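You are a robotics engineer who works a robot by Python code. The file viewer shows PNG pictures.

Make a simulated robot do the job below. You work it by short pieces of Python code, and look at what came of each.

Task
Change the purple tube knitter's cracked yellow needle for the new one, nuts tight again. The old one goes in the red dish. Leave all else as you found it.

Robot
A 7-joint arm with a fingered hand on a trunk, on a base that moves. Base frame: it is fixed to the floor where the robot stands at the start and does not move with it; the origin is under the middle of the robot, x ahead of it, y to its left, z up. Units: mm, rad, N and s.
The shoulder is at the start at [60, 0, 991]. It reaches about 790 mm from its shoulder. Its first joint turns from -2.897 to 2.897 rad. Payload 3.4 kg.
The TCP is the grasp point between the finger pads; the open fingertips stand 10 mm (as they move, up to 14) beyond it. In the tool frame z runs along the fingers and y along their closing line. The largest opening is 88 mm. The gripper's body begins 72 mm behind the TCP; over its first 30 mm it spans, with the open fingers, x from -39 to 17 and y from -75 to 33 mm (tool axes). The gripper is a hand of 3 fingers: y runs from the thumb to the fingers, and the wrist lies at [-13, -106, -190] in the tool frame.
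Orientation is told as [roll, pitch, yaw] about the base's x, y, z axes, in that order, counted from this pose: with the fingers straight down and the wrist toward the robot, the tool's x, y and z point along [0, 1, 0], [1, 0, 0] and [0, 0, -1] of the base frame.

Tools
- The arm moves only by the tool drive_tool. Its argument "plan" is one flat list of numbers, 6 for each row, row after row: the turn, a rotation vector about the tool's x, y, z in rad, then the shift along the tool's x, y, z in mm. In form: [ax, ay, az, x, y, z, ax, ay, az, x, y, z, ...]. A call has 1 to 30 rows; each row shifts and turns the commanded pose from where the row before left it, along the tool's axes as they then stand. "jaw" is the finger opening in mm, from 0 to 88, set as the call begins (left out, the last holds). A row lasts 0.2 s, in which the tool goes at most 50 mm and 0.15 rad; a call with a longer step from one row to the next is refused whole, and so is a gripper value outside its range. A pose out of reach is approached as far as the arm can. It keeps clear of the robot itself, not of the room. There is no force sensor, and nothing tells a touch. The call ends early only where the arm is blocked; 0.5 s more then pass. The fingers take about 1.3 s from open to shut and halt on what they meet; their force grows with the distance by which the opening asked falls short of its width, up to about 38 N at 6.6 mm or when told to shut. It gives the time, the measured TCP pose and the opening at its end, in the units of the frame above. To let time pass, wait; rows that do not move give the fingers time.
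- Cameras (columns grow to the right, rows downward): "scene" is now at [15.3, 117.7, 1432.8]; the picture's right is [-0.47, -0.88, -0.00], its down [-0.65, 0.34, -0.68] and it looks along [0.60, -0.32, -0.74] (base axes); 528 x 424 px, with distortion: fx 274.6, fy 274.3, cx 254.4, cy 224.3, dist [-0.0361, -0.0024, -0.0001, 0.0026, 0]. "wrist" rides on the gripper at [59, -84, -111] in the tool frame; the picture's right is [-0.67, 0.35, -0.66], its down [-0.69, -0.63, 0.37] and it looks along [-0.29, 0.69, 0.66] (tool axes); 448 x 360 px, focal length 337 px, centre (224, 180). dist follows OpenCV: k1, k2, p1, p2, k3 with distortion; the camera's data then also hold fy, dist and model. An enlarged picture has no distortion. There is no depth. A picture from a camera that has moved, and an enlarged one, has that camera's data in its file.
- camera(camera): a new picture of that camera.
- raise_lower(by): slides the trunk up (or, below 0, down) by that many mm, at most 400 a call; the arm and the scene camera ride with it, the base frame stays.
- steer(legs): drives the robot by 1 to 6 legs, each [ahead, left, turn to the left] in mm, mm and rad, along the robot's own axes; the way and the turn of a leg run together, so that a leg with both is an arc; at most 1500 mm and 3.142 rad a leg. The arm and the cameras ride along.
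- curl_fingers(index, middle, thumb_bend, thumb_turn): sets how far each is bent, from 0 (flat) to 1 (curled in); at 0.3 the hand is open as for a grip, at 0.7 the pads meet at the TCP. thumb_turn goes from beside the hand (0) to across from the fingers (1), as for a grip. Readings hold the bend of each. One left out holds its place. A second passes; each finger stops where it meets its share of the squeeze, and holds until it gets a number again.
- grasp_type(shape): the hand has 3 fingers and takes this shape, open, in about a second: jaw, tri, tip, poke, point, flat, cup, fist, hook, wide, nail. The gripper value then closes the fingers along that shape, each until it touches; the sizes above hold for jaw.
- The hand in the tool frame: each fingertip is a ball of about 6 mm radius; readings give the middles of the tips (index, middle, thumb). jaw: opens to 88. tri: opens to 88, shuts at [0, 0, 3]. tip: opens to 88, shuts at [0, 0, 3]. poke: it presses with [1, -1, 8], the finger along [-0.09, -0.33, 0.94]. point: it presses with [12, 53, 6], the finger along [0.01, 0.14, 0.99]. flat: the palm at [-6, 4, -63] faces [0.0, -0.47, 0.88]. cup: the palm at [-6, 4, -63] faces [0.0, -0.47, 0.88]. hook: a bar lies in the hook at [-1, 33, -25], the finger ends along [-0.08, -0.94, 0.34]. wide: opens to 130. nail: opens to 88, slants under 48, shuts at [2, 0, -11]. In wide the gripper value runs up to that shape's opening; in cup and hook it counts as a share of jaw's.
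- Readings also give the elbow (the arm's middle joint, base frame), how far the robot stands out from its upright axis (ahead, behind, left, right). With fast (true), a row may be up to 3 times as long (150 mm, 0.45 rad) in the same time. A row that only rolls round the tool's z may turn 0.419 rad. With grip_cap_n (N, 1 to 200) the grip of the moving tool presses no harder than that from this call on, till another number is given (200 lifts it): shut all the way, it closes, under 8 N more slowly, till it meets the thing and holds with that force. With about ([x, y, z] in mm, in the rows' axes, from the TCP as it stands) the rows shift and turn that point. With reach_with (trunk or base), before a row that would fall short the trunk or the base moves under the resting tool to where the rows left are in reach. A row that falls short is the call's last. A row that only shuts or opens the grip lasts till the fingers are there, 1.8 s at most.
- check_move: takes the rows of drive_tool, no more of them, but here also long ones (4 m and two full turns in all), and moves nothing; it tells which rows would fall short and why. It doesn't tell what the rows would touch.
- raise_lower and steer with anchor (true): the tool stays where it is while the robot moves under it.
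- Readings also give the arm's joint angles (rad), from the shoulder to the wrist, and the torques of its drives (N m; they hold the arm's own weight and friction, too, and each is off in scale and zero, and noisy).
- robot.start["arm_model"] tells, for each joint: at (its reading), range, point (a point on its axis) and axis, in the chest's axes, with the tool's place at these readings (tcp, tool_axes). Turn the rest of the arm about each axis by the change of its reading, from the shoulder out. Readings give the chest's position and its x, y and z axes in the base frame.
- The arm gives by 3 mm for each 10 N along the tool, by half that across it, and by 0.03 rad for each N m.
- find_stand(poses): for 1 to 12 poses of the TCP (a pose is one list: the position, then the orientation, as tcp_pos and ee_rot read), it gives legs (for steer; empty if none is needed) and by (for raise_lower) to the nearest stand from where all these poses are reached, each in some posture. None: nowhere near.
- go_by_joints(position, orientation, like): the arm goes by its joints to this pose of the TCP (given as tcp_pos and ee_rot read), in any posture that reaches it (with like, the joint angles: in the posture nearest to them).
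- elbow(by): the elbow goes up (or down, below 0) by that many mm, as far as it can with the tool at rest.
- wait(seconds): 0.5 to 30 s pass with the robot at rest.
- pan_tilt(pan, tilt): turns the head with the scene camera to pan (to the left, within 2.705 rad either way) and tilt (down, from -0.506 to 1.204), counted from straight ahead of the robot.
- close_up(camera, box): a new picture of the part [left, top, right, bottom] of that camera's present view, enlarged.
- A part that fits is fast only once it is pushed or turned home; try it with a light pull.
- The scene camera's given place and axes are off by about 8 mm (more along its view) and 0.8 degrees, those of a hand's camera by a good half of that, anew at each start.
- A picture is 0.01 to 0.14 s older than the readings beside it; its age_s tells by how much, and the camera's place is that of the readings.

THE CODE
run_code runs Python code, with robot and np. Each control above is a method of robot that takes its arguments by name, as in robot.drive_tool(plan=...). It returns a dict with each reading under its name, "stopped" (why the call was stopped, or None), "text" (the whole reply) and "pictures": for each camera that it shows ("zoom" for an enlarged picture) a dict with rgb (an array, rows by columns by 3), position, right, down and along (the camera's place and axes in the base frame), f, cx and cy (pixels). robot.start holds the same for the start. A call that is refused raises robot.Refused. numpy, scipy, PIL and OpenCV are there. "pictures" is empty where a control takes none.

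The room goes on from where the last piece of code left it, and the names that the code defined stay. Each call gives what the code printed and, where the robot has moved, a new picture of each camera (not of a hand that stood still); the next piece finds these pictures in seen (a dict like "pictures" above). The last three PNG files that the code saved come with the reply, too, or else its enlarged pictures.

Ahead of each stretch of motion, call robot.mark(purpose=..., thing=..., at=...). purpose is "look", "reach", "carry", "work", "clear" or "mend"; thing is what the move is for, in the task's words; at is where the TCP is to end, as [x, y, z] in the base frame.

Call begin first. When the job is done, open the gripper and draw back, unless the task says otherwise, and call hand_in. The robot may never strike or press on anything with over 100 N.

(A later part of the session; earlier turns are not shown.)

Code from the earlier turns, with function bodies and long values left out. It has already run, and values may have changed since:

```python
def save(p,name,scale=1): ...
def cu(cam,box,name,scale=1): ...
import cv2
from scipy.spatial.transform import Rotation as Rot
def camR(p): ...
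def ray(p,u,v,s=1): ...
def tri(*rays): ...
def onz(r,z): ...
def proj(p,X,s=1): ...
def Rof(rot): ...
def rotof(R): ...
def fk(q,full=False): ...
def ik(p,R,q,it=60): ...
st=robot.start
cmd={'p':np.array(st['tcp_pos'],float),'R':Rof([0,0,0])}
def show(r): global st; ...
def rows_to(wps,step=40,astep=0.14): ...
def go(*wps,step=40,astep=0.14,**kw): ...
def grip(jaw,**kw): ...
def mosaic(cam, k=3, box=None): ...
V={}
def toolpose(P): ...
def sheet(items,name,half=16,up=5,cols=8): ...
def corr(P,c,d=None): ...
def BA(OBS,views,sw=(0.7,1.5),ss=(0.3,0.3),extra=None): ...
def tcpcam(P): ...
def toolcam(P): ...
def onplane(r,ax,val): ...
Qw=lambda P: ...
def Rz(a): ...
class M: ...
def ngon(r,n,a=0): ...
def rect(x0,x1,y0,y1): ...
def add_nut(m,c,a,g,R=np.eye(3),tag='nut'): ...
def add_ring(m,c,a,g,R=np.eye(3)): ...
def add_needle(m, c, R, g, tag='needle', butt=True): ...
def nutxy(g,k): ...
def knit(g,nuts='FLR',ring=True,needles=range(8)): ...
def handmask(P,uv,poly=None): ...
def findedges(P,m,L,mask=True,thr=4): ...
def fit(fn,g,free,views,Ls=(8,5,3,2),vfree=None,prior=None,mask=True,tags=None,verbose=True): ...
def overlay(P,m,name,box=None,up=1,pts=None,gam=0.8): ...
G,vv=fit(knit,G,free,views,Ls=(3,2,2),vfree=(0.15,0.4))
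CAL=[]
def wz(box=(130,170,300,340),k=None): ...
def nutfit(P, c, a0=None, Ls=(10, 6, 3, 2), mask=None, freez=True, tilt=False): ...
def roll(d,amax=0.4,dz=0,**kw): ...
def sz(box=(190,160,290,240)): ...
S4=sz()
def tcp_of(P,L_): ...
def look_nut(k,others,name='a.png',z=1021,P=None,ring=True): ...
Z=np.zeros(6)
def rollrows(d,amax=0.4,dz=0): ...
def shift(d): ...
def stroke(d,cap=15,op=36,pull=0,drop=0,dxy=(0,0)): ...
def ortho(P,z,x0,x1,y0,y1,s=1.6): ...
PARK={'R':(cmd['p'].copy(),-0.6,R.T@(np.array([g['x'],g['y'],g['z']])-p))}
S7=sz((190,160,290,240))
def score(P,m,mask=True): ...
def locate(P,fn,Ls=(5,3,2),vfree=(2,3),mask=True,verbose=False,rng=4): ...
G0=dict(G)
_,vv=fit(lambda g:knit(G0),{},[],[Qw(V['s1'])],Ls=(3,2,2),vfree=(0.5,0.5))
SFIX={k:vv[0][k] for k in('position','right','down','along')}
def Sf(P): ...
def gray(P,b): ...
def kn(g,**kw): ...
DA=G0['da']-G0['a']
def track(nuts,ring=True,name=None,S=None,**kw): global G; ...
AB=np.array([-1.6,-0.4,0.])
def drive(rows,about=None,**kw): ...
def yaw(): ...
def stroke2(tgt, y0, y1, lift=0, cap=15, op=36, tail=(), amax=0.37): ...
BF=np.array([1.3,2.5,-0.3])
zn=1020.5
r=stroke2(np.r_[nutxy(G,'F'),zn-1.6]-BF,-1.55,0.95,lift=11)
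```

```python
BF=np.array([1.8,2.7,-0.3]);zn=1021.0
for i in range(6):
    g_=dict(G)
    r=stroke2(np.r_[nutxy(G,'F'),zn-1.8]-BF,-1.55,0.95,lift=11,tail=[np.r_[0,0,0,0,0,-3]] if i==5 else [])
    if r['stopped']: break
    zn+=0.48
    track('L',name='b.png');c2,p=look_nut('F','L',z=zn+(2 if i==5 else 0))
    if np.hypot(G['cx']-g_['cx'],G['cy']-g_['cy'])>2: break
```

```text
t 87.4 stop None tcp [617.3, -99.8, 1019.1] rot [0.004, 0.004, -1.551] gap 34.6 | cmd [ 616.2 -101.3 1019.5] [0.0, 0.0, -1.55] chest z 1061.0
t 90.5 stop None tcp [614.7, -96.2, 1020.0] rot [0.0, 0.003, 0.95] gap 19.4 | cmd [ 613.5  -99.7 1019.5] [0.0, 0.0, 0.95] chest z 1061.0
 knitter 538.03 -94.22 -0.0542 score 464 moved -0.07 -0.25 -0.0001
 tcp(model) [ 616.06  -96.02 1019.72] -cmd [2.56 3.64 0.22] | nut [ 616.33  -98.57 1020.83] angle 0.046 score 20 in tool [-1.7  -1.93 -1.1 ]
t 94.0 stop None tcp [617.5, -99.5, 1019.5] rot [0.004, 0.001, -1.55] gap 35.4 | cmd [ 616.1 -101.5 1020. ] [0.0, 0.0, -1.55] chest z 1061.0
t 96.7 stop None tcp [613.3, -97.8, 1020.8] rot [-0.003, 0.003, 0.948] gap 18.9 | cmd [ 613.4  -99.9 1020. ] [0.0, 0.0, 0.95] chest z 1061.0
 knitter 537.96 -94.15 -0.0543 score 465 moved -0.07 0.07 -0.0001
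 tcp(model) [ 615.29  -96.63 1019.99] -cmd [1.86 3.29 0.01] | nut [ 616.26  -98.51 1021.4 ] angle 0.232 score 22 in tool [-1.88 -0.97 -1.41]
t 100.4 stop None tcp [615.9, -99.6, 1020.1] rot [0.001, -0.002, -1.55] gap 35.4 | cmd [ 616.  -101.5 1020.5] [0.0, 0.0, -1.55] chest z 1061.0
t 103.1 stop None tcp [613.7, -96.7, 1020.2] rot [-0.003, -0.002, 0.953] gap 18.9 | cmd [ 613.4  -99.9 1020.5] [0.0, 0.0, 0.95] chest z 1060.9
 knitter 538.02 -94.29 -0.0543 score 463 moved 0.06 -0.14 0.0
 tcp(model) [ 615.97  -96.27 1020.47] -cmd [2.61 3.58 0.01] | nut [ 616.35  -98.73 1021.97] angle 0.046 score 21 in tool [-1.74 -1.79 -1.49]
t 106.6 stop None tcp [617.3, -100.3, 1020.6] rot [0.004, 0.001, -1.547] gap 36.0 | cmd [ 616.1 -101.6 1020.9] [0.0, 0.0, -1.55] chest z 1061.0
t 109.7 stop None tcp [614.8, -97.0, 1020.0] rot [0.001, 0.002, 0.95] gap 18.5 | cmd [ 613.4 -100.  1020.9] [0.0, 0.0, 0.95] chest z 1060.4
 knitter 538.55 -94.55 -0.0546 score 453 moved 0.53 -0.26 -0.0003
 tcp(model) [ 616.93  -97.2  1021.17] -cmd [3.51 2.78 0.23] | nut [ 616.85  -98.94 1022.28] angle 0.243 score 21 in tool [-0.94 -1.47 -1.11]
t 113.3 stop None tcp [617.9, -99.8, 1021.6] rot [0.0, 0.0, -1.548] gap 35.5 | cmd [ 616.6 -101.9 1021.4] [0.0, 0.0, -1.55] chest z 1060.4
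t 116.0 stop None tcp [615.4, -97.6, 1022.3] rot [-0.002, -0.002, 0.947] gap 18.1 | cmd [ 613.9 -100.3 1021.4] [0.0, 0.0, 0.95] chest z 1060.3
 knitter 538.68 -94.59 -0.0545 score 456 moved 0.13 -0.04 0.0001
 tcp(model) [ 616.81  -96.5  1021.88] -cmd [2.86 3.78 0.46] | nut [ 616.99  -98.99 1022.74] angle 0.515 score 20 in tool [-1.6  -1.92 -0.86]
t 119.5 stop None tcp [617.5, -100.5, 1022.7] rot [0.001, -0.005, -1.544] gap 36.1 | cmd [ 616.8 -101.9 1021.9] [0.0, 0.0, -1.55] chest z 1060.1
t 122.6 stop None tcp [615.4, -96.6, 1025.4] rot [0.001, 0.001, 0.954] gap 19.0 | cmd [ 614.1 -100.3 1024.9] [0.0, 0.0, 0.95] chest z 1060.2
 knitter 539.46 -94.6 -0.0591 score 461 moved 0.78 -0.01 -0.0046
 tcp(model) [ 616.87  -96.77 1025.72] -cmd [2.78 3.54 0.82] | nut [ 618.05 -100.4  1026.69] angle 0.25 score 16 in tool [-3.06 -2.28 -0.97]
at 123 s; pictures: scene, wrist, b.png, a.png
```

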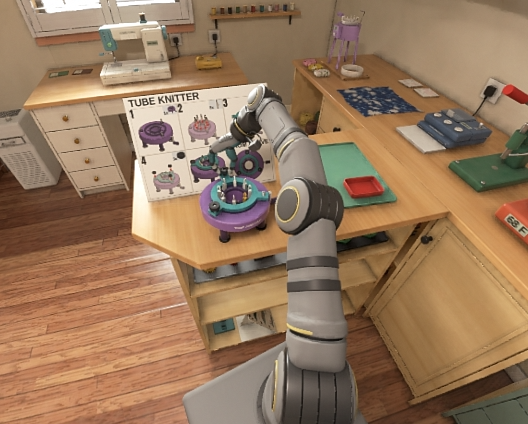

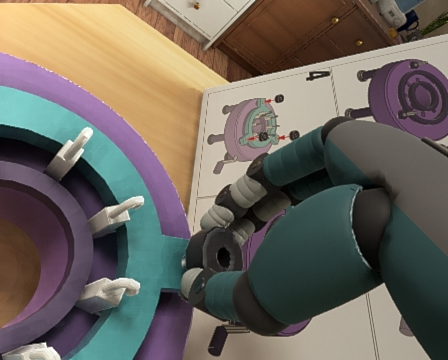

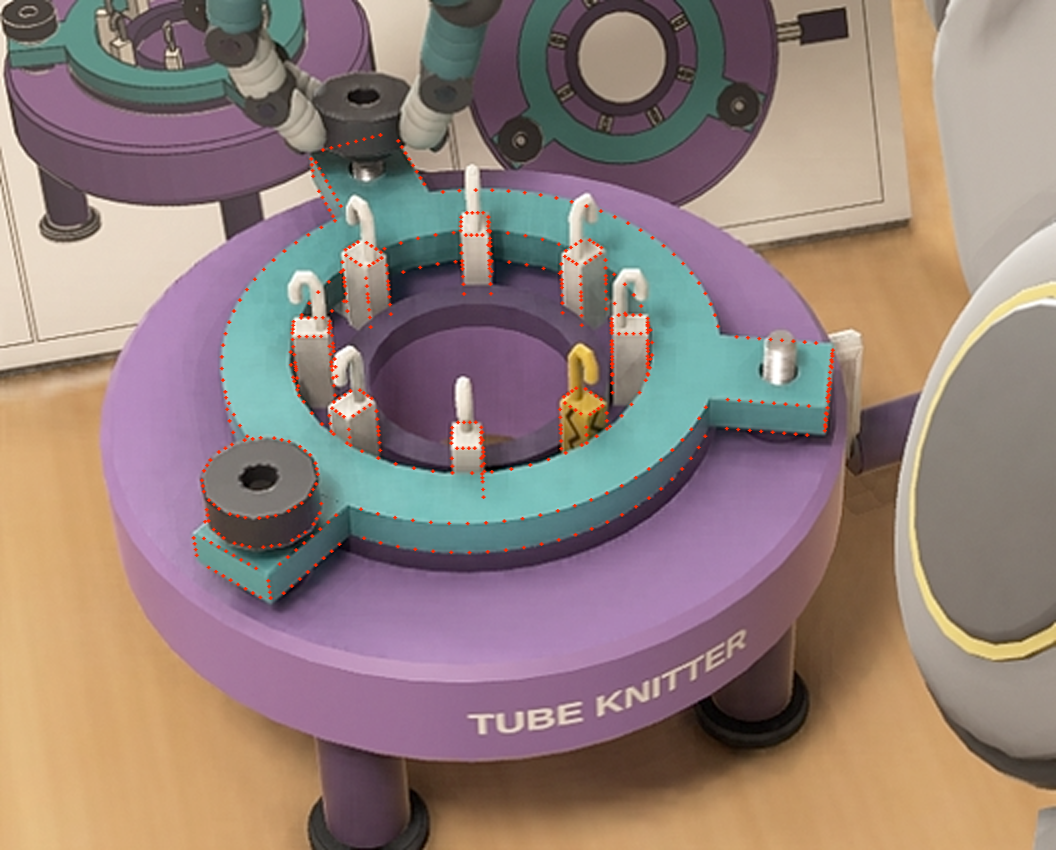

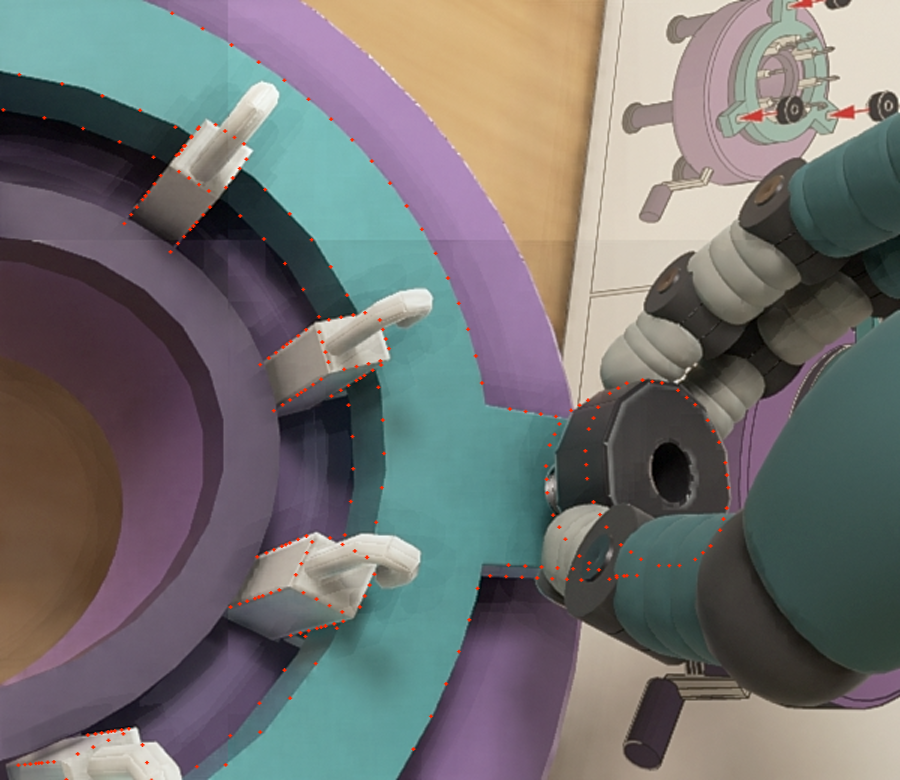

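```python
def nutfn(g):
    m=M();add_nut(m,[g['x'],g['y'],g['z']],g['a'],G,Rot.from_rotvec([g['tx'],g['ty'],0]).as_matrix());
    R=Rot.from_rotvec([g['tx'],g['ty'],0]).as_matrix();m.circle(4.2,0,R,np.array([g['x'],g['y'],g['z']]),n=16);return m
def nutpose(views,c,masks=False,tries=((0,0),),dzs=(0,),free=('x','y','z','a','tx','ty'),Ls=(10,6,3,2)):
    best=None
    for dz in dzs:
      for tx,ty in tries:
        for a in np.arange(3)*np.pi/18:
            g,_=fit(nutfn,dict(x=c[0],y=c[1],z=c[2]+dz,a=a,tx=tx,ty=ty),list(free),views,Ls=Ls,mask=masks,verbose=False)
            sc=sum(score(P,nutfn(g),False) for P in views)
            if best is None or sc>best[0]: best=(sc,g)
    print(' nut',{k:round(float(v),3) for k,v in best[1].items()},'score',round(best[0]));return best[1]
Pm=mosaic('wrist',2,(0,100,300,360));L_=locate(Pm,lambda:knit(G,nuts='L'));p,R=tcp_of(Pm,L_)
Pz=wz((170,205,270,295));Pz.update({k:L_[k] for k in SFIX})
Sz=Sf(sz((205,160,245,192)))
g=nutpose([Pz,Sz],[617.7,-99,1028],tries=((0,0),(0.1,0),(0,0.1),(-.1,0),(0,-.1)),dzs=(0,1.5))
print(R.T@(np.array([g['x'],g['y'],g['z']])-p))
overlay(Pz,nutfn(g),'a.png',up=2);overlay(Sz,nutfn(g),'b.png',up=2)
```

```text
nut {'x': 619.519, 'y': -100.743, 'z': 1027.504, 'a': 0.288, 'tx': 0.055, 'ty': 0.152} score 59
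[-4.46 -1.71 -1.79]
at 123 s; pictures: a.png, b.png
```

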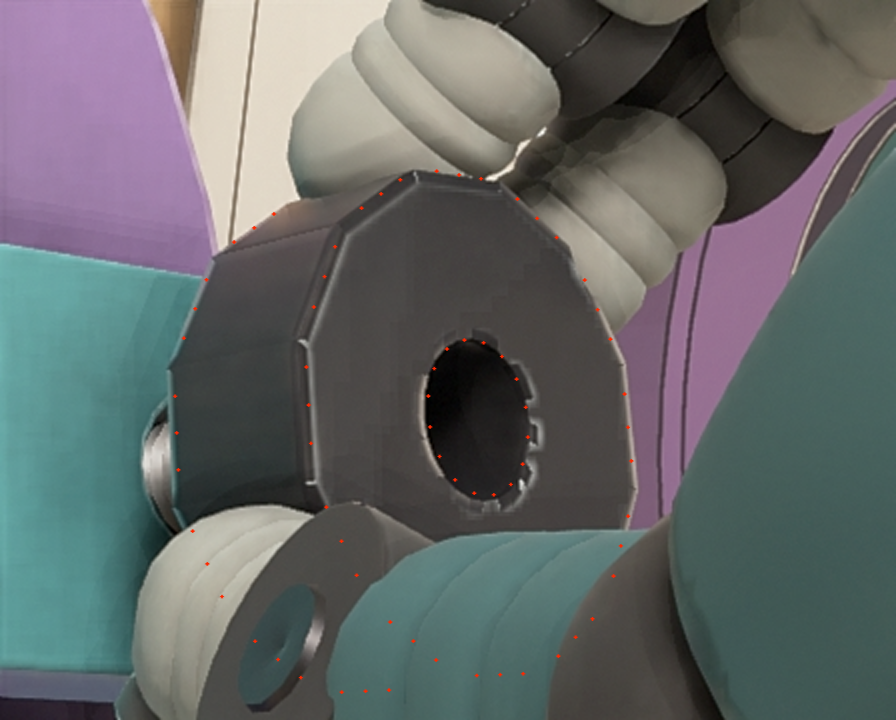

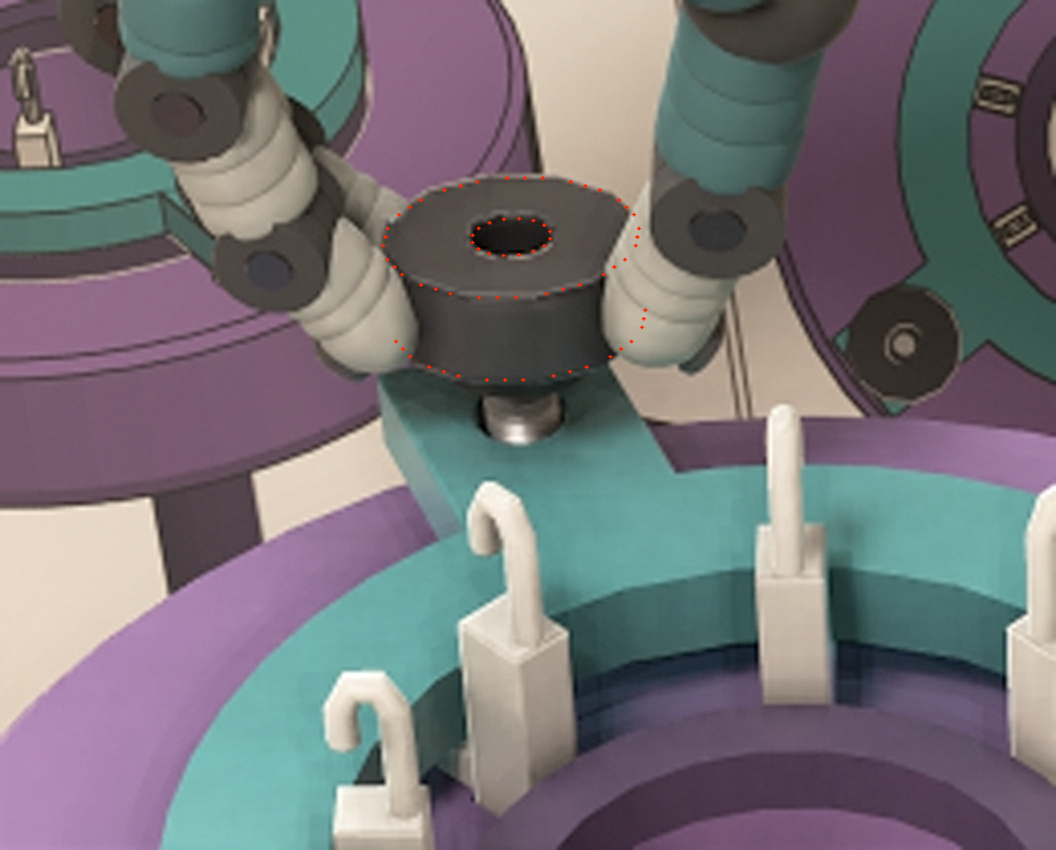

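```python
robot.mark(purpose='carry',thing='far nut',at=[585,-352,917])
p0=cmd['p'].copy()
r=go((p0+[0,0,9],None,4.5),(p0+[0,0,30],None,12))
track('L',name='b.png')
Pz=Qw(wz((170,205,270,295)));p,R=tcpcam(Pz);Sz=Sf(sz((205,150,245,182)))
g=nutpose([Pz],p+R@[-3,-1.5,-2],tries=((0,0),(0.05,0.15)),free=('x','y','a','tx','ty'));overlay(Pz,nutfn(g),'a.png',up=2)
print(st['fingertips'])
```

```text
t 123.9 stop None tcp [613.3, -98.2, 1056.2] rot [0.0, 0.001, 0.952] gap 19.3 | cmd [ 614.1 -100.3 1054.9] [0.0, 0.0, 0.95] chest z 1060.1
 knitter 539.27 -94.37 -0.0592 score 457 moved -0.19 0.23 -0.0002
 nut {'x': 615.714, 'y': -101.059, 'z': 1058.878, 'a': 0.341, 'tx': -0.026, 'ty': -0.013} score 13
[[5.7, 12.1, 2.0], [-8.6, 14.8, 3.1], [-0.6, -16.3, 1.7]]
at 124 s; pictures: scene, wrist, b.png, a.png
```

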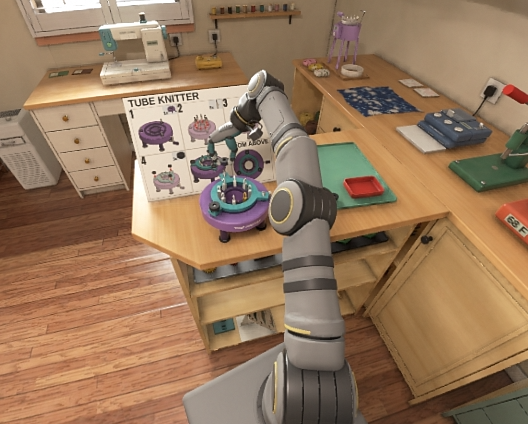

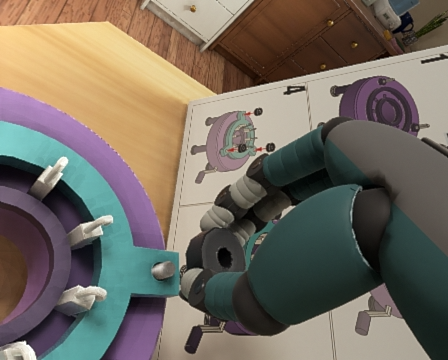

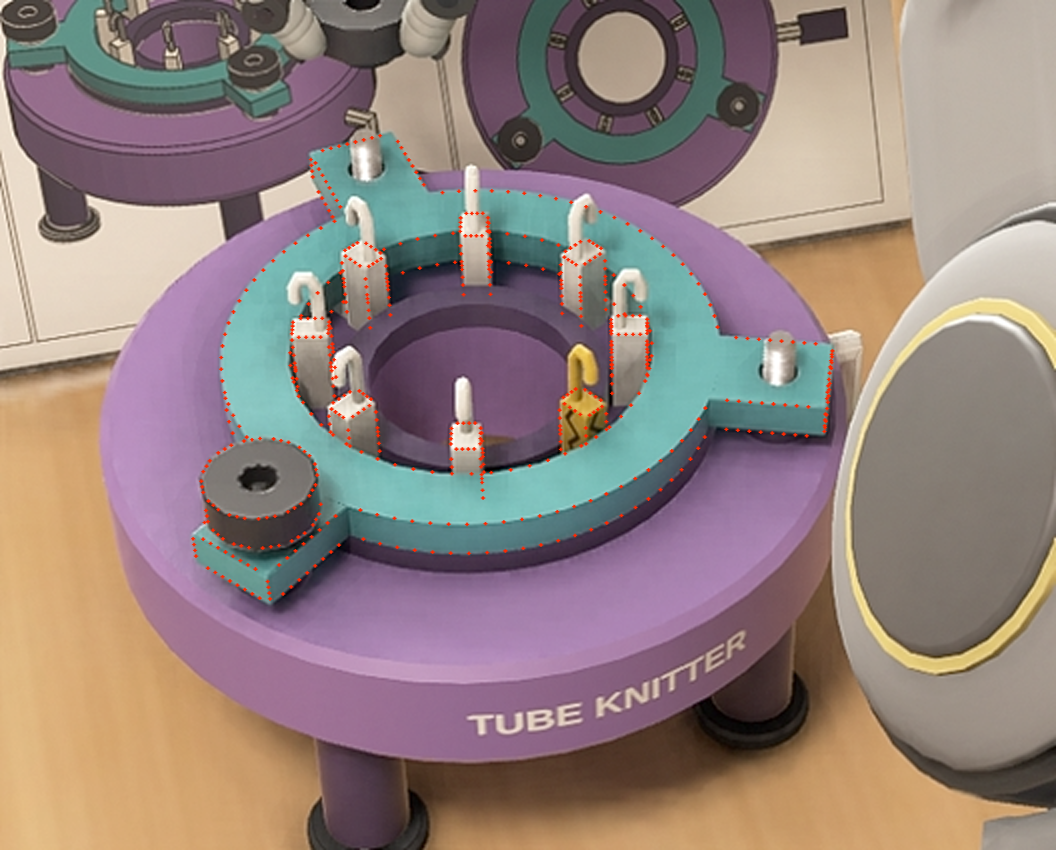

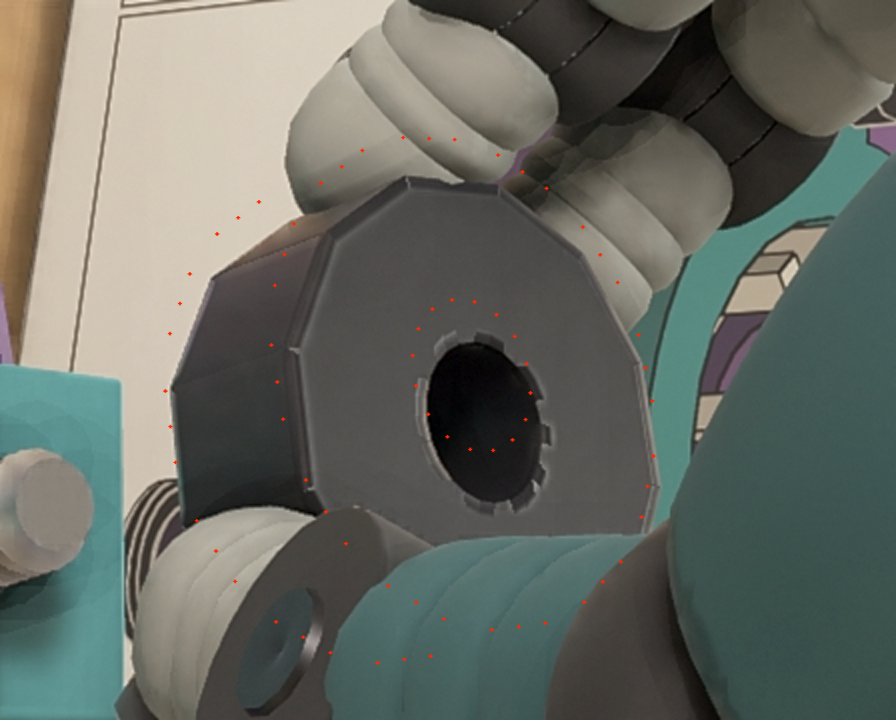

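```python
def coarse(P,m,rng=5,mask=False):
    findedges(P,m,2,False);E=np.array(m.E);E=E[m.visible(P['position'])];uv=proj(P,E[:,:3]);H,W=P['rgb'].shape[:2]
    d=proj(P,E[:,:3]+0.1*E[:,3:]/np.linalg.norm(E[:,3:],axis=1)[:,None])-uv;d/=np.linalg.norm(d,axis=1)[:,None];n=np.c_[-d[:,1],d[:,0]]
    gb=cv2.GaussianBlur(P['_g'],(0,0),2.0);gx=cv2.Sobel(gb,-1,1,0)/8;gy=cv2.Sobel(gb,-1,0,1)/8;R=camR(P);res=[]
    for a in np.arange(-rng,rng+.01,0.3):
        for b in np.arange(-rng,rng+.01,0.3):
            q=np.round(proj(P,E[:,:3]+R@[a,b,0])).astype(int);q[:,0]=q[:,0].clip(0,W-1);q[:,1]=q[:,1].clip(0,H-1)
            gg=np.linalg.norm(gx[q[:,1],q[:,0]]*n[:,:1]+gy[q[:,1],q[:,0]]*n[:,1:],axis=1);res.append((np.sqrt(np.minimum(gg,8)).sum(),a,b))
    _,a,b=max(res);return R@[a,b,0]
def nut_here(z=None,guess=(-2.5,-1,-2.3),name='a.png',P=None,free=None):
    Pz=P or Qw(wz((165,200,275,300)));p,R=tcp_of(Pz,Pz) if False else (None,None)
    # pose of the hand from this (corrected) camera
    Tt=toolcam(Pz);R=camR(Pz)@camR(Tt).T;p=Pz['position']-R@Tt['position']
    c=p+R@np.array(guess)
    if z is not None: c[2]=z
    z0=c[2];d=coarse(Pz,nutfn(dict(x=c[0],y=c[1],z=c[2],a=0,tx=0,ty=0)));c=onz((Pz['position'],c+d-Pz['position']),z0)
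    g=nutpose([Pz],c,free=free or ('x','y','a','tx','ty'));t=R.T@(np.array([g['x'],g['y'],g['z']])-p);print('  tcp',p,'nut in tool',t)
    if name: overlay(Pz,nutfn(g),name,up=2)
    return g,t
r=go(([600,-200,1060],0.2,40),([588,-335,1010],-0.6,40),([587,-350,965],-0.7,30),([587,-350,926],-0.7,20))
g,t=nut_here(guess=(-4,-2,-2));V['wF1']=mosaic('wrist',2)
```

```text
t 127.7 stop None tcp [588.5, -347.8, 927.2] rot [0.002, 0.002, -0.693] gap 19.1 | cmd [ 587. -350.  926.] [0.0, 0.0, -0.7] chest z 1061.9
 nut {'x': 584.792, 'y': -349.632, 'z': 929.941, 'a': 0.184, 'tx': 0.034, 'ty': -0.016} score 26
  tcp [ 589.39 -347.74  927.95] nut in tool [-4.4  -2.32 -2.  ]
at 128 s; pictures: scene, wrist, a.png
```

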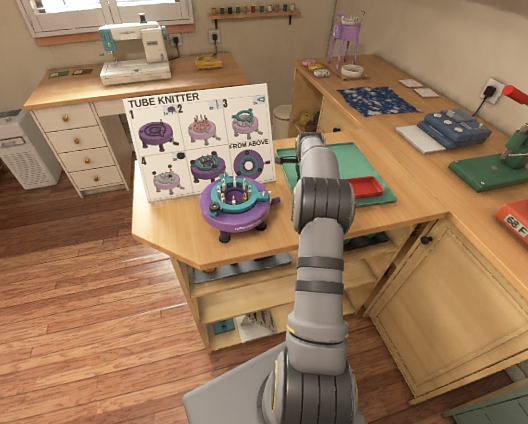

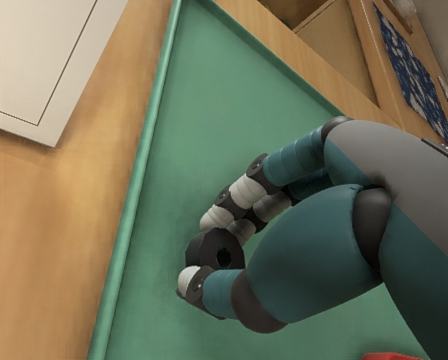

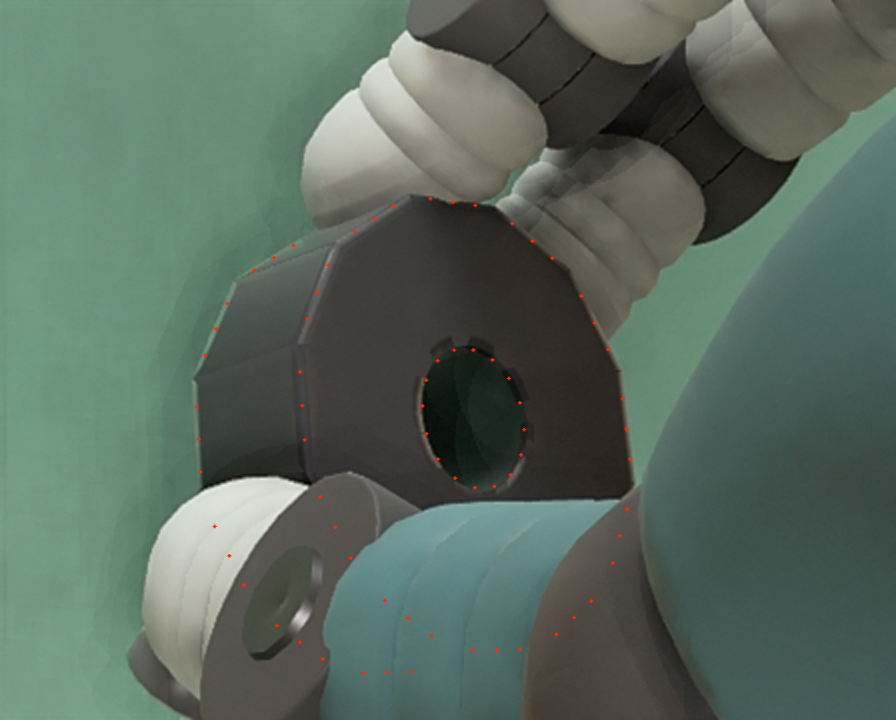

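```python
r=go(([587,-350,915.7],None,6))
robot.mark(purpose='clear',thing='far nut',at=[587,-350,960])
r=grip(38)
g,t=nut_here(z=920.2,guess=(-4,-2,-2.5),name='b.png');PARK['F']=(cmd['p'].copy(),-0.7,t)
pL=np.r_[nutxy(G,'L'),1018.6]
robot.mark(purpose='reach',thing='left nut',at=pL.tolist())
tgt=pL-[1.2,1.5,0.8]-Rof([0,0,-0.2])@AB
r=go(([587,-350,950],-0.7,20),([583,-335,1015],-0.65,35),([560,-240,1065],-0.5,45),([512,-60,1065],-0.25,45),(tgt+[0,0,24],-0.2,25))
print(r['joint angles'],r.get("joints allow a turn about the tool's z of"))
track('L');c2,p=look_nut('L','',z=1020.2)
```

```text
t 128.4 stop None tcp [587.5, -347.6, 917.1] rot [0.002, 0.002, -0.693] gap 19.1 | cmd [ 587.  -350.   915.7] [0.0, 0.0, -0.7] chest z 1061.9
t 129.8 stop None tcp [588.6, -348.3, 916.7] rot [0.002, 0.002, -0.693] gap 36.9 | cmd [ 587.  -350.   915.7] [0.0, 0.0, -0.7] chest z 1061.9
 nut {'x': 583.7, 'y': -350.687, 'z': 920.2, 'a': 0.194, 'tx': 0.006, 'ty': 0.003} score 34
  tcp [ 588.05 -349.66  916.67] nut in tool [-3.58 -2.7  -3.52]
t 133.6 stop None tcp [504.4, -23.6, 1042.5] rot [0.004, -0.004, -0.199] gap 37.8 | cmd [ 503.7  -24.3 1041.8] [0.0, 0.0, -0.2] chest z 1061.9
[0.25, 0.019, 0.206, 1.951, -0.185, 0.536, 0.283] [2.094, 0.0]
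 knitter 538.18 -94.11 -0.0574 score 255 moved -1.09 0.25 0.0019
 tcp(model) [ 504.71  -22.31 1043.15] -cmd [1.04 1.98 1.35] | nut [ 502.93  -24.1  1020.11] angle 0.048 score 30 in tool [-2.15 -1.49 23.04]
at 134 s; pictures: scene, wrist, b.png, a.png
```

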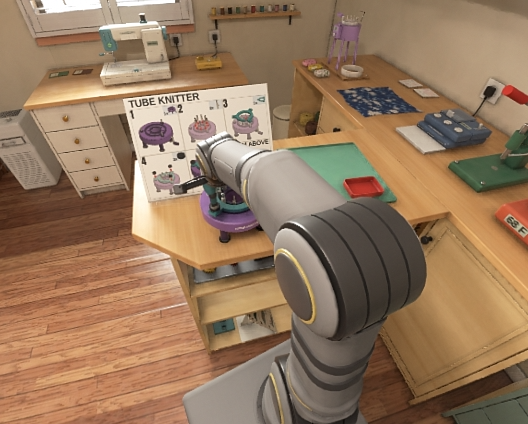

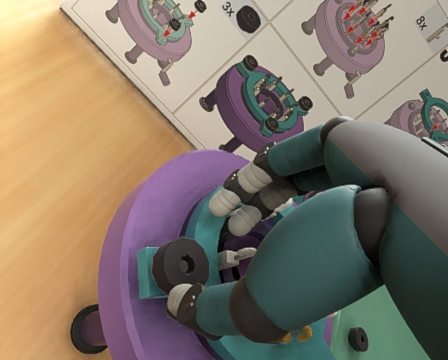

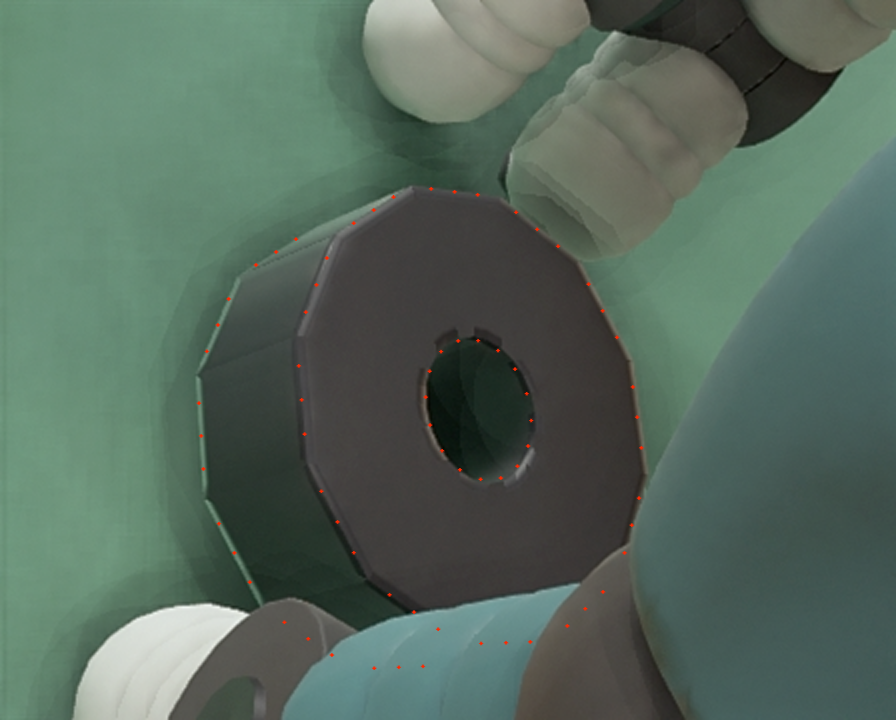

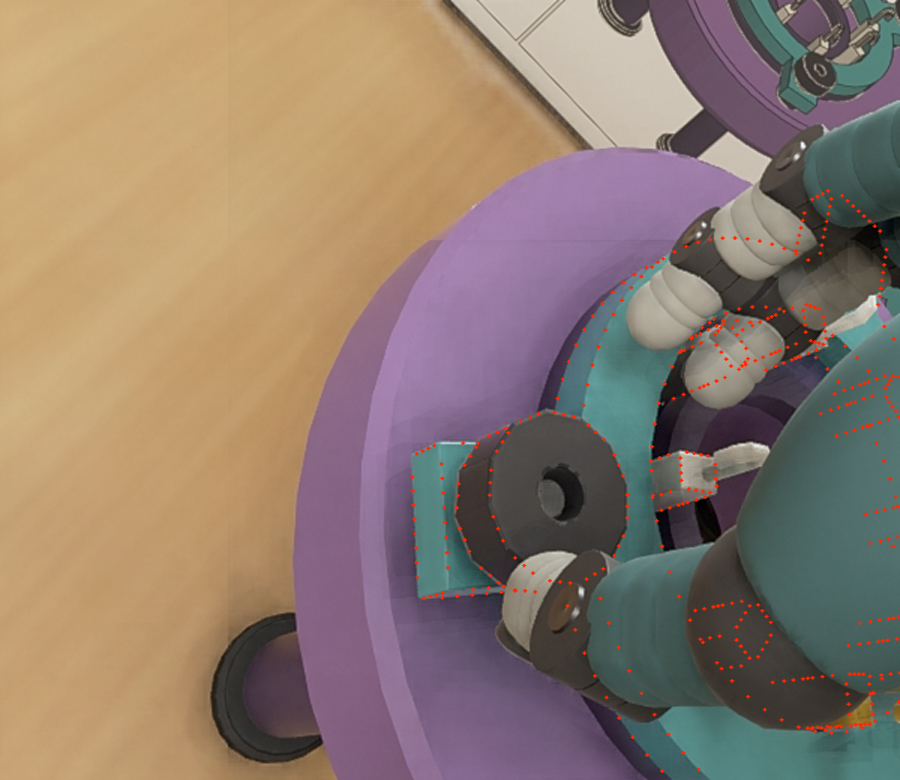

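```python
print(r['text'])
tgt=np.r_[nutxy(G,'L'),1018.4]-[1.1,1.9,1.2]-Rof([0,0,-0.2])@AB
rows,_,_=rows_to([(tgt,-0.2,12)])
for d in (0.4,1.0,2.0):
    print(d,robot.check_move(plan=[float(x) for x in np.ravel(rows+rollrows(d,0.35))])['text'])
q=np.array(r['joint angles'])
for y in np.arange(-0.2,1.9,0.2):
    q,e=ik(tgt-[0,0,1061],Rof([0,0,y]),q);print(round(y,1),q,round(e,4))
```

```text
t: 133.6
tcp_pos: [504.4, -23.6, 1042.5]
ee_rot: [0.004, -0.004, -0.199]
finger_gap: 37.8
shape: jaw
bend: [0.53, 0.53, 0.53, 1.0]
fingertips: [[4.9, 24.9, 2.3], [-9.2, 25.2, 3.2], [0.2, -26.1, 3.5]]
joint angles: [0.25, 0.019, 0.206, 1.951, -0.185, 0.536, 0.283]
joint torques: [-0.25, -6.02, 0.11, -5.55, 0.04, -0.41, 0.0]
elbow: [98.1, -2.6, 1320.3]
joints allow a turn about the tool's z of: [2.094, 0.0]
trunk travel left (down, up): [-534.0, 56.0]
robot x, y, heading: [0.1, 1.8, 0.003]
stands out: [558.0, 245.0, 239.0, 237.0]
chest position: [0.9, 0.3, 1061.9]
chest axes: [[1.0, 0.0, 0.0004], [0.0, 1.0, -0.0005], [-0.0004, 0.0005, 1.0]]
head pan, tilt: [-0.487, 0.827]
0.4 every row is in reach
fingertips at the last pose, as now bent (base frame): [[527.0, -14.0, 1015.0], [530.0, -27.0, 1015.0], [478.0, -29.0, 1015.0]]
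1.0 every row is in reach
fingertips at the last pose, as now bent (base frame): [[517.0, -2.0, 1015.0], [527.0, -12.0, 1015.0], [485.0, -42.0, 1015.0]]
2.0 every row is in reach
fingertips at the last pose, as now bent (base frame): [[493.0, 0.0, 1015.0], [507.0, 3.0, 1015.0], [509.0, -49.0, 1015.0]]
-0.2 [ 0.25  0.04  0.2   2.01 -0.23  0.46  0.33] 0.0001
0.0 [ 0.32  0.05  0.21  2.    0.13  0.45 -0.2 ] 0.0001
0.2 [ 0.39  0.07  0.22  1.97  0.41  0.52 -0.66] 0.0001
0.4 [ 0.44  0.12  0.24  1.92  0.57  0.64 -1.  ] 0.0
0.6 [ 0.48  0.18  0.25  1.85  0.63  0.77 -1.23] 0.0
0.8 [ 0.51  0.25  0.26  1.76  0.64  0.91 -1.41] 0.0
1.0 [ 0.53  0.33  0.28  1.66  0.62  1.05 -1.56] 0.0
1.2 [ 0.53  0.41  0.3   1.54  0.57  1.19 -1.68] 0.0001
1.4 [ 0.52  0.5   0.32  1.42  0.51  1.32 -1.79] 0.0
1.6 [ 0.5   0.58  0.34  1.3   0.44  1.46 -1.89] 0.0
1.8 [ 0.47  0.67  0.36  1.17  0.37  1.6  -2.  ] 0.0
at 134 s; pictures: scene, wrist
```

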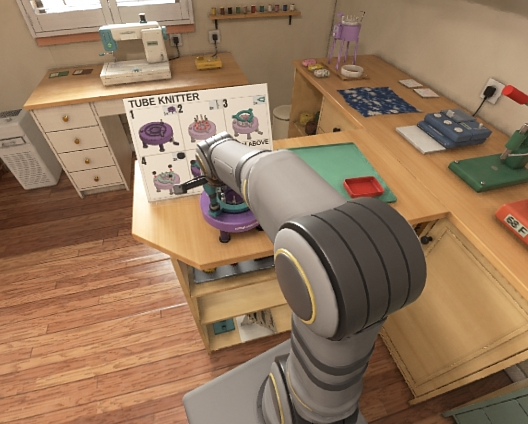

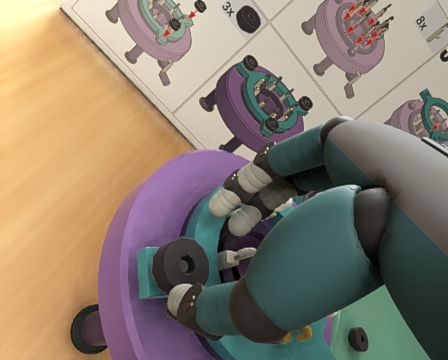

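```python
r=drive(rows)
c2,p=look_nut('L','',z=1020.2,name='b.png')
robot.mark(purpose='work',thing='left nut',at=pL.tolist())
r=drive([Z]+rollrows(0.6,0.15)+rollrows(1.4,0.35),about=AB,jaw=0,grip_cap_n=30);print(r['fingertips'],r['joint angles'])
track('',name='c.png');c2,p=look_nut('L','',z=1020.5)
```

```text
t 134.7 stop None tcp [504.0, -24.1, 1017.8] rot [0.004, -0.004, -0.199] gap 37.8 | cmd [ 502.6  -24.5 1017.2] [0.0, 0.0, -0.2] chest z 1061.9
 tcp(model) [ 503.9   -23.67 1018.53] -cmd [1.34 0.84 1.33] | nut [ 502.75  -24.26 1019.86] angle 0.108 score 31 in tool [-0.81 -1.   -1.34]
t 137.7 stop None tcp [500.1, -26.5, 1018.5] rot [-0.005, -0.004, 1.798] gap 16.8 | cmd [ 500.2  -26.  1017.2] [0.0, 0.0, 1.8] chest z 1059.8
[[1.8, 14.9, 3.0], [-11.4, 13.9, 3.6], [2.7, -14.3, 1.9]] [0.524, 0.679, 0.431, 1.169, 0.335, 1.592, -1.983]
 knitter 539.44 -93.9 -0.0627 score 362 moved 1.27 0.22 -0.0053
 tcp(model) [ 501.46  -24.28 1019.5 ] -cmd [1.27 1.69 2.3 ] | nut [ 504.3   -23.56 1021.18] angle 0.221 score 21 in tool [-2.94  0.07 -1.67]
at 138 s; pictures: scene, wrist, b.png, c.png, a.png
```

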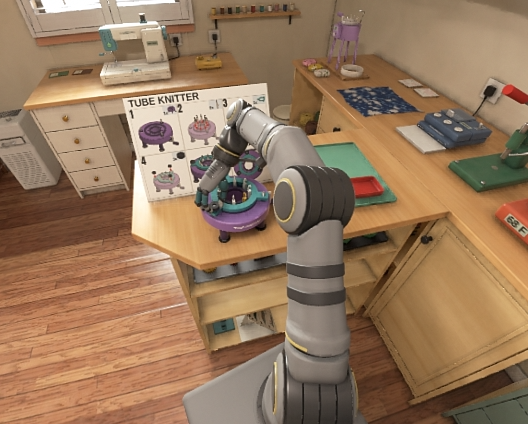

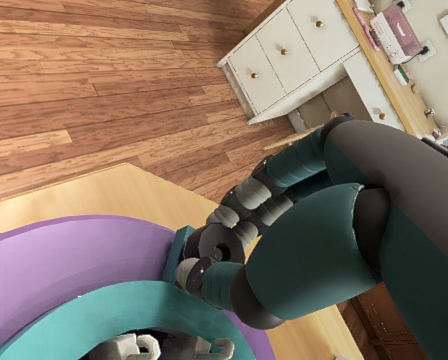

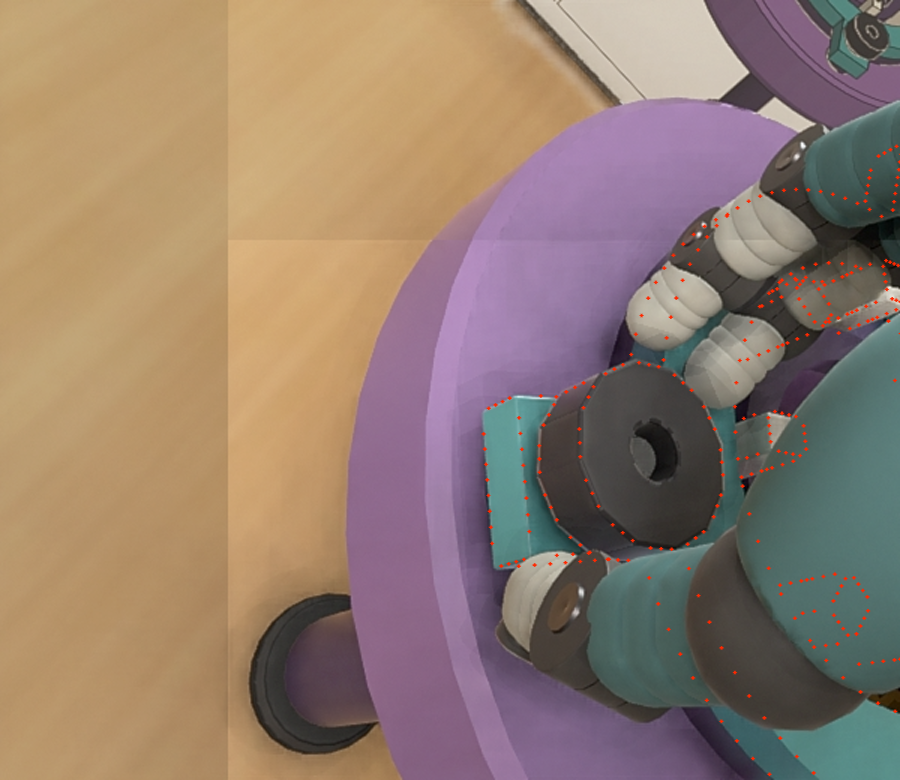

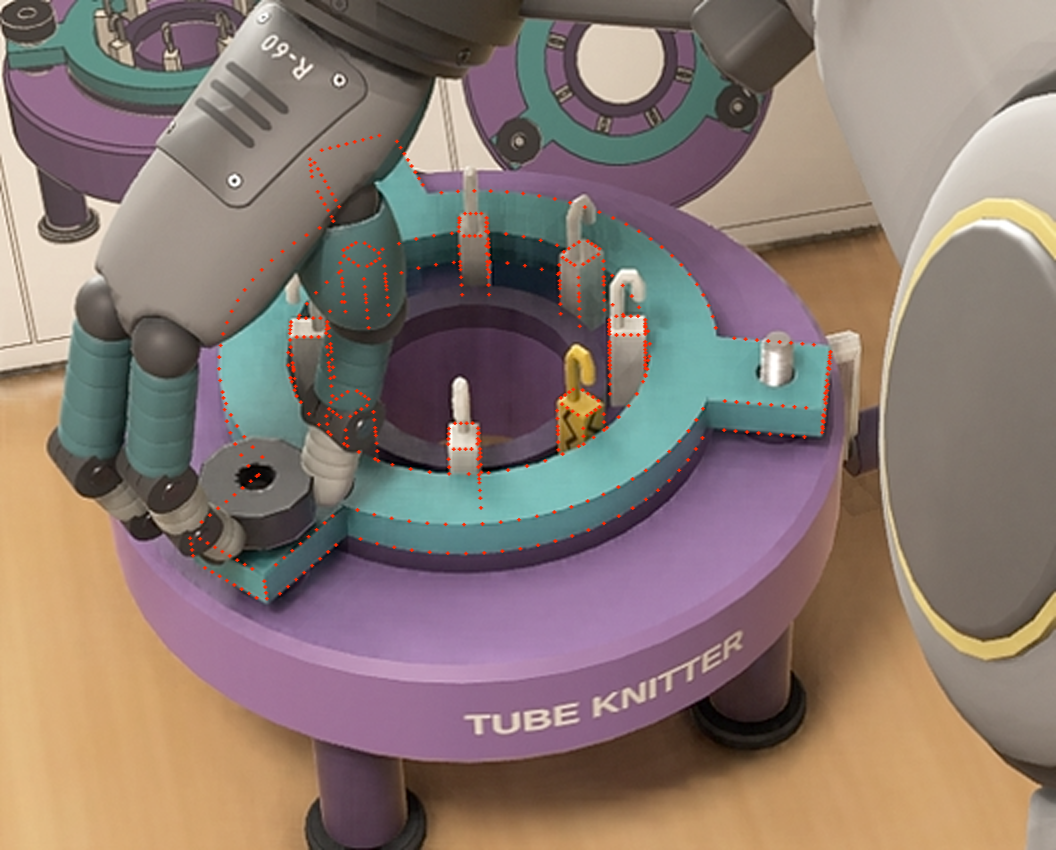

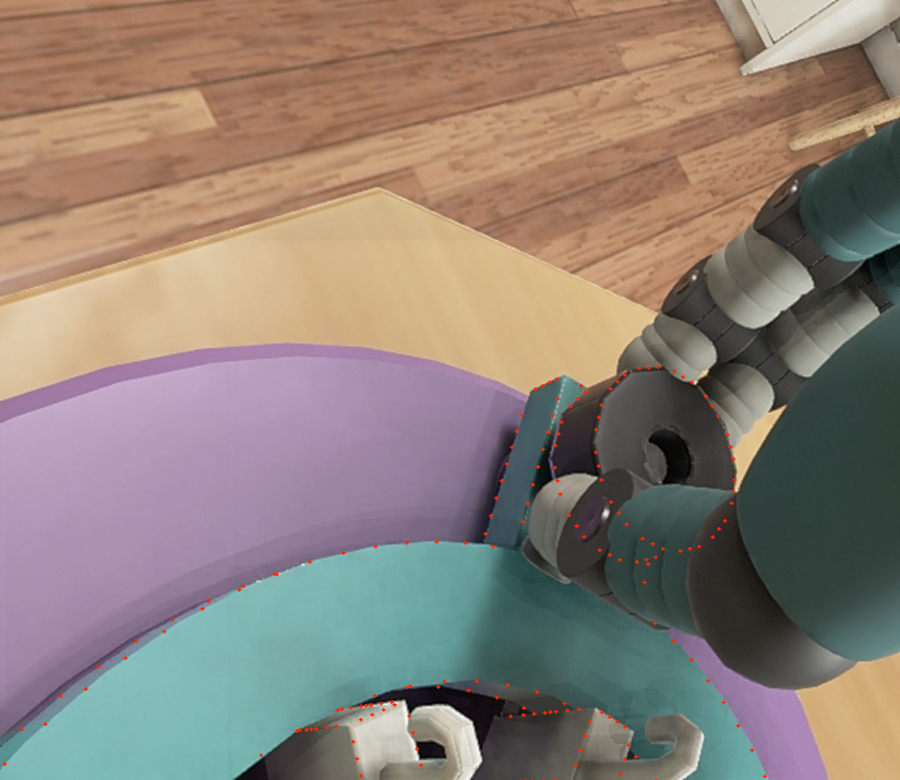

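```python
def stroke2(tgt,y0,y1,lift=0,cap=15,op=36,tail=(),amax=0.37,slow=None):
    def rr(a,b,am):
        # slower rows where the wrist joints run fast (below the yaw 'slow')
        if slow is None: return rollrows(b-a,am)
        return rollrows(slow-a,0.21)+rollrows(b-slow,am) if a<b else rollrows(slow-a,am)+rollrows(b-slow,0.21)
    d=np.array(tgt)-(cmd['p']+cmd['R']@AB)+[0,0,lift]
    rows=[Z]+([shift(d)] if np.linalg.norm(d)>0.3 else [])+rr(yaw(),y0,0.415)+([np.r_[0,0,0,0,0,lift]] if lift else [])
    r=drive(rows,about=AB,jaw=op)
    if r['stopped']: return r
    return drive([Z]+rr(y0,y1,amax)+list(tail),about=AB,jaw=0,grip_cap_n=cap)
BL=np.array([1.2,1.2,1.6]);zn=1020.5
for i in range(9):
    g_=dict(G)
    r=stroke2(np.r_[nutxy(G,'L'),zn-1.9]-BL,-0.22,1.8,slow=0.2,tail=[np.r_[0,0,0,0,0,-3]] if i==8 else [])
    if r['stopped']: break
    zn+=0.39
    track('',name='b.png');c2,p=look_nut('L','',z=zn+0.6+(2 if i==8 else 0))
    if np.hypot(G['cx']-g_['cx'],G['cy']-g_['cy'])>2: break
```

```text
t 140.9 stop None tcp [504.1, -22.7, 1018.3] rot [-0.002, 0.004, -0.219] gap 36.8 | cmd [ 504.1  -23.4 1017. ] [0.0, 0.0, -0.22] chest z 1059.8
t 143.7 stop None tcp [500.7, -24.6, 1017.8] rot [-0.008, -0.006, 1.8] gap 19.6 | cmd [ 501.7  -24.9 1017. ] [0.0, 0.0, 1.8] chest z 1059.8
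 knitter 539.46 -94.03 -0.0639 score 357 moved 0.01 -0.13 -0.0012
 tcp(model) [ 502.76  -23.04 1018.7 ] -cmd [1.04 1.83 1.7 ] | nut [ 504.53  -23.71 1021.51] angle 0.516 score 22 in tool [-1.59 -1.04 -2.81]
t 146.9 stop None tcp [506.2, -21.7, 1017.5] rot [0.001, -0.002, -0.219] gap 35.6 | cmd [ 504.2  -23.5 1017.4] [0.0, 0.0, -0.22] chest z 1059.8
t 150.0 stop None tcp [501.4, -24.4, 1018.2] rot [-0.001, 0.003, 1.8] gap 18.1 | cmd [ 501.8  -25.  1017.4] [0.0, 0.0, 1.8] chest z 1061.2
 knitter 539.4 -93.89 -0.0688 score 260 moved -0.05 0.14 -0.0049
 tcp(model) [ 502.68  -22.04 1018.34] -cmd [0.85 2.91 0.95] | nut [ 504.79  -23.39 1022.72] angle 0.401 score 20 in tool [-1.77 -1.77 -4.37]
t 153.2 stop None tcp [505.5, -22.7, 1017.2] rot [-0.001, 0.0, -0.219] gap 36.4 | cmd [ 504.5  -23.2 1017.8] [0.0, 0.0, -0.22] chest z 1061.2
t 156.4 stop None tcp [501.9, -24.5, 1018.1] rot [0.001, 0.0, 1.797] gap 18.4 | cmd [ 502.1  -24.6 1017.8] [0.0, 0.0, 1.8] chest z 1061.2
 knitter 539.41 -93.76 -0.0706 score 262 moved 0.0 0.13 -0.0019
 tcp(model) [ 502.93  -21.55 1019.11] -cmd [0.81 3.1  1.33] | nut [ 504.96  -23.22 1023.  ] angle 0.243 score 22 in tool [-1.62 -2.04 -3.9 ]
t 159.5 stop None tcp [504.8, -22.3, 1020.0] rot [-0.001, 0.0, -0.219] gap 35.8 | cmd [ 504.6  -23.  1018.2] [0.0, 0.0, -0.22] chest z 1061.2
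t 162.7 stop None tcp [501.9, -24.8, 1018.9] rot [-0.004, -0.009, 1.797] gap 19.1 | cmd [ 502.3  -24.5 1018.2] [0.0, 0.0, 1.8] chest z 1061.1
 knitter 539.47 -93.67 -0.0702 score 255 moved 0.07 0.09 0.0005
 tcp(model) [ 503.28  -21.36 1019.4 ] -cmd [1.03 3.1  1.23] | nut [ 504.98  -23.14 1023.25] angle 0.236 score 25 in tool [-1.29 -2.03 -3.89]
t 166.1 stop None tcp [506.3, -22.5, 1019.1] rot [-0.003, 0.0, -0.221] gap 34.9 | cmd [ 504.7  -22.9 1018.6] [0.0, 0.0, -0.22] chest z 1061.1
t 168.9 stop None tcp [503.0, -24.3, 1019.1] rot [-0.003, -0.005, 1.796] gap 18.8 | cmd [ 502.3  -24.4 1018.6] [0.0, 0.0, 1.8] chest z 1061.1
 knitter 539.86 -93.11 -0.0828 score 249 moved 0.38 0.57 -0.0126
 tcp(model) [ 502.61  -23.88 1023.28] -cmd [0.33 0.5  4.72] | nut [ 505.47  -21.81 1024.88] angle 0.462 score 18 in tool [-3.27  1.39 -1.52]
t 172.2 stop None tcp [507.3, -22.1, 1020.7] rot [-0.001, 0.001, -0.223] gap 35.0 | cmd [ 506.   -21.9 1019. ] [0.0, 0.0, -0.22] chest z 1061.1
t 175.3 stop None tcp [504.4, -21.9, 1019.4] rot [-0.003, -0.005, 1.794] gap 19.5 | cmd [ 503.6  -23.4 1019. ] [0.0, 0.0, 1.8] chest z 1060.9
 knitter 540.25 -92.88 -0.0839 score 259 moved 0.39 0.23 -0.0011
 tcp(model) [ 505.09  -20.91 1021.23] -cmd [1.53 2.48 2.28] | nut [ 506.75  -21.89 1024.22] angle 0.414 score 25 in tool [-1.43 -1.27 -3.01]
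t 178.4 stop None tcp [507.1, -20.3, 1020.3] rot [0.004, -0.002, -0.222] gap 35.2 | cmd [ 506.4  -21.7 1019.3] [0.0, 0.0, -0.22] chest z 1060.9
t 181.0 stop None tcp [504.1, -23.6, 1020.0] rot [-0.006, -0.004, 1.796] gap 20.2 | cmd [ 504.   -23.1 1019.3] [0.0, 0.0, 1.8] chest z 1060.9
 knitter 540.25 -92.9 -0.0844 score 281 moved 0.0 -0.03 -0.0005
 tcp(model) [ 505.07  -22.28 1022.42] -cmd [1.04 0.85 3.08] | nut [ 506.76  -21.88 1024.75] angle 0.117 score 26 in tool [-1.75  0.05 -2.31]
t 184.2 stop None tcp [506.7, -20.3, 1020.5] rot [-0.003, 0.0, -0.224] gap 35.4 | cmd [ 506.5  -21.7 1019.7] [0.0, 0.0, -0.22] chest z 1060.9
t 187.2 stop None tcp [506.1, -22.1, 1020.5] rot [-0.002, -0.007, 1.795] gap 18.2 | cmd [ 504.1  -23.1 1019.7] [0.0, 0.0, 1.8] chest z 1060.9
 knitter 540.93 -92.26 -0.0995 score 255 moved 0.68 0.65 -0.0151
 tcp(model) [ 505.88  -20.62 1022.83] -cmd [1.81 2.51 3.1 ] | nut [ 508.51  -20.74 1025.29] angle 0.129 score 26 in tool [-2.56 -0.65 -2.45]
t 190.8 stop None tcp [510.1, -20.5, 1019.7] rot [-0.003, 0.001, -0.223] gap 34.1 | cmd [ 508.2  -20.5 1020.1] [0.0, 0.0, -0.22] chest z 1060.9
t 193.5 stop None tcp [507.0, -21.7, 1023.1] rot [-0.002, -0.004, 1.796] gap 18.6 | cmd [ 505.8  -22.  1023.1] [0.0, 0.0, 1.8] chest z 1060.9
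 knitter 541.28 -91.78 -0.1029 score 261 moved 0.35 0.48 -0.0034
 tcp(model) [ 507.4   -20.12 1026.03] -cmd [1.58 1.87 2.91] | nut [ 509.56  -20.36 1029.95] angle 0.452 score 21 in tool [-2.07 -0.7  -3.92]
at 194 s; pictures: scene, wrist, b.png, a.png
```

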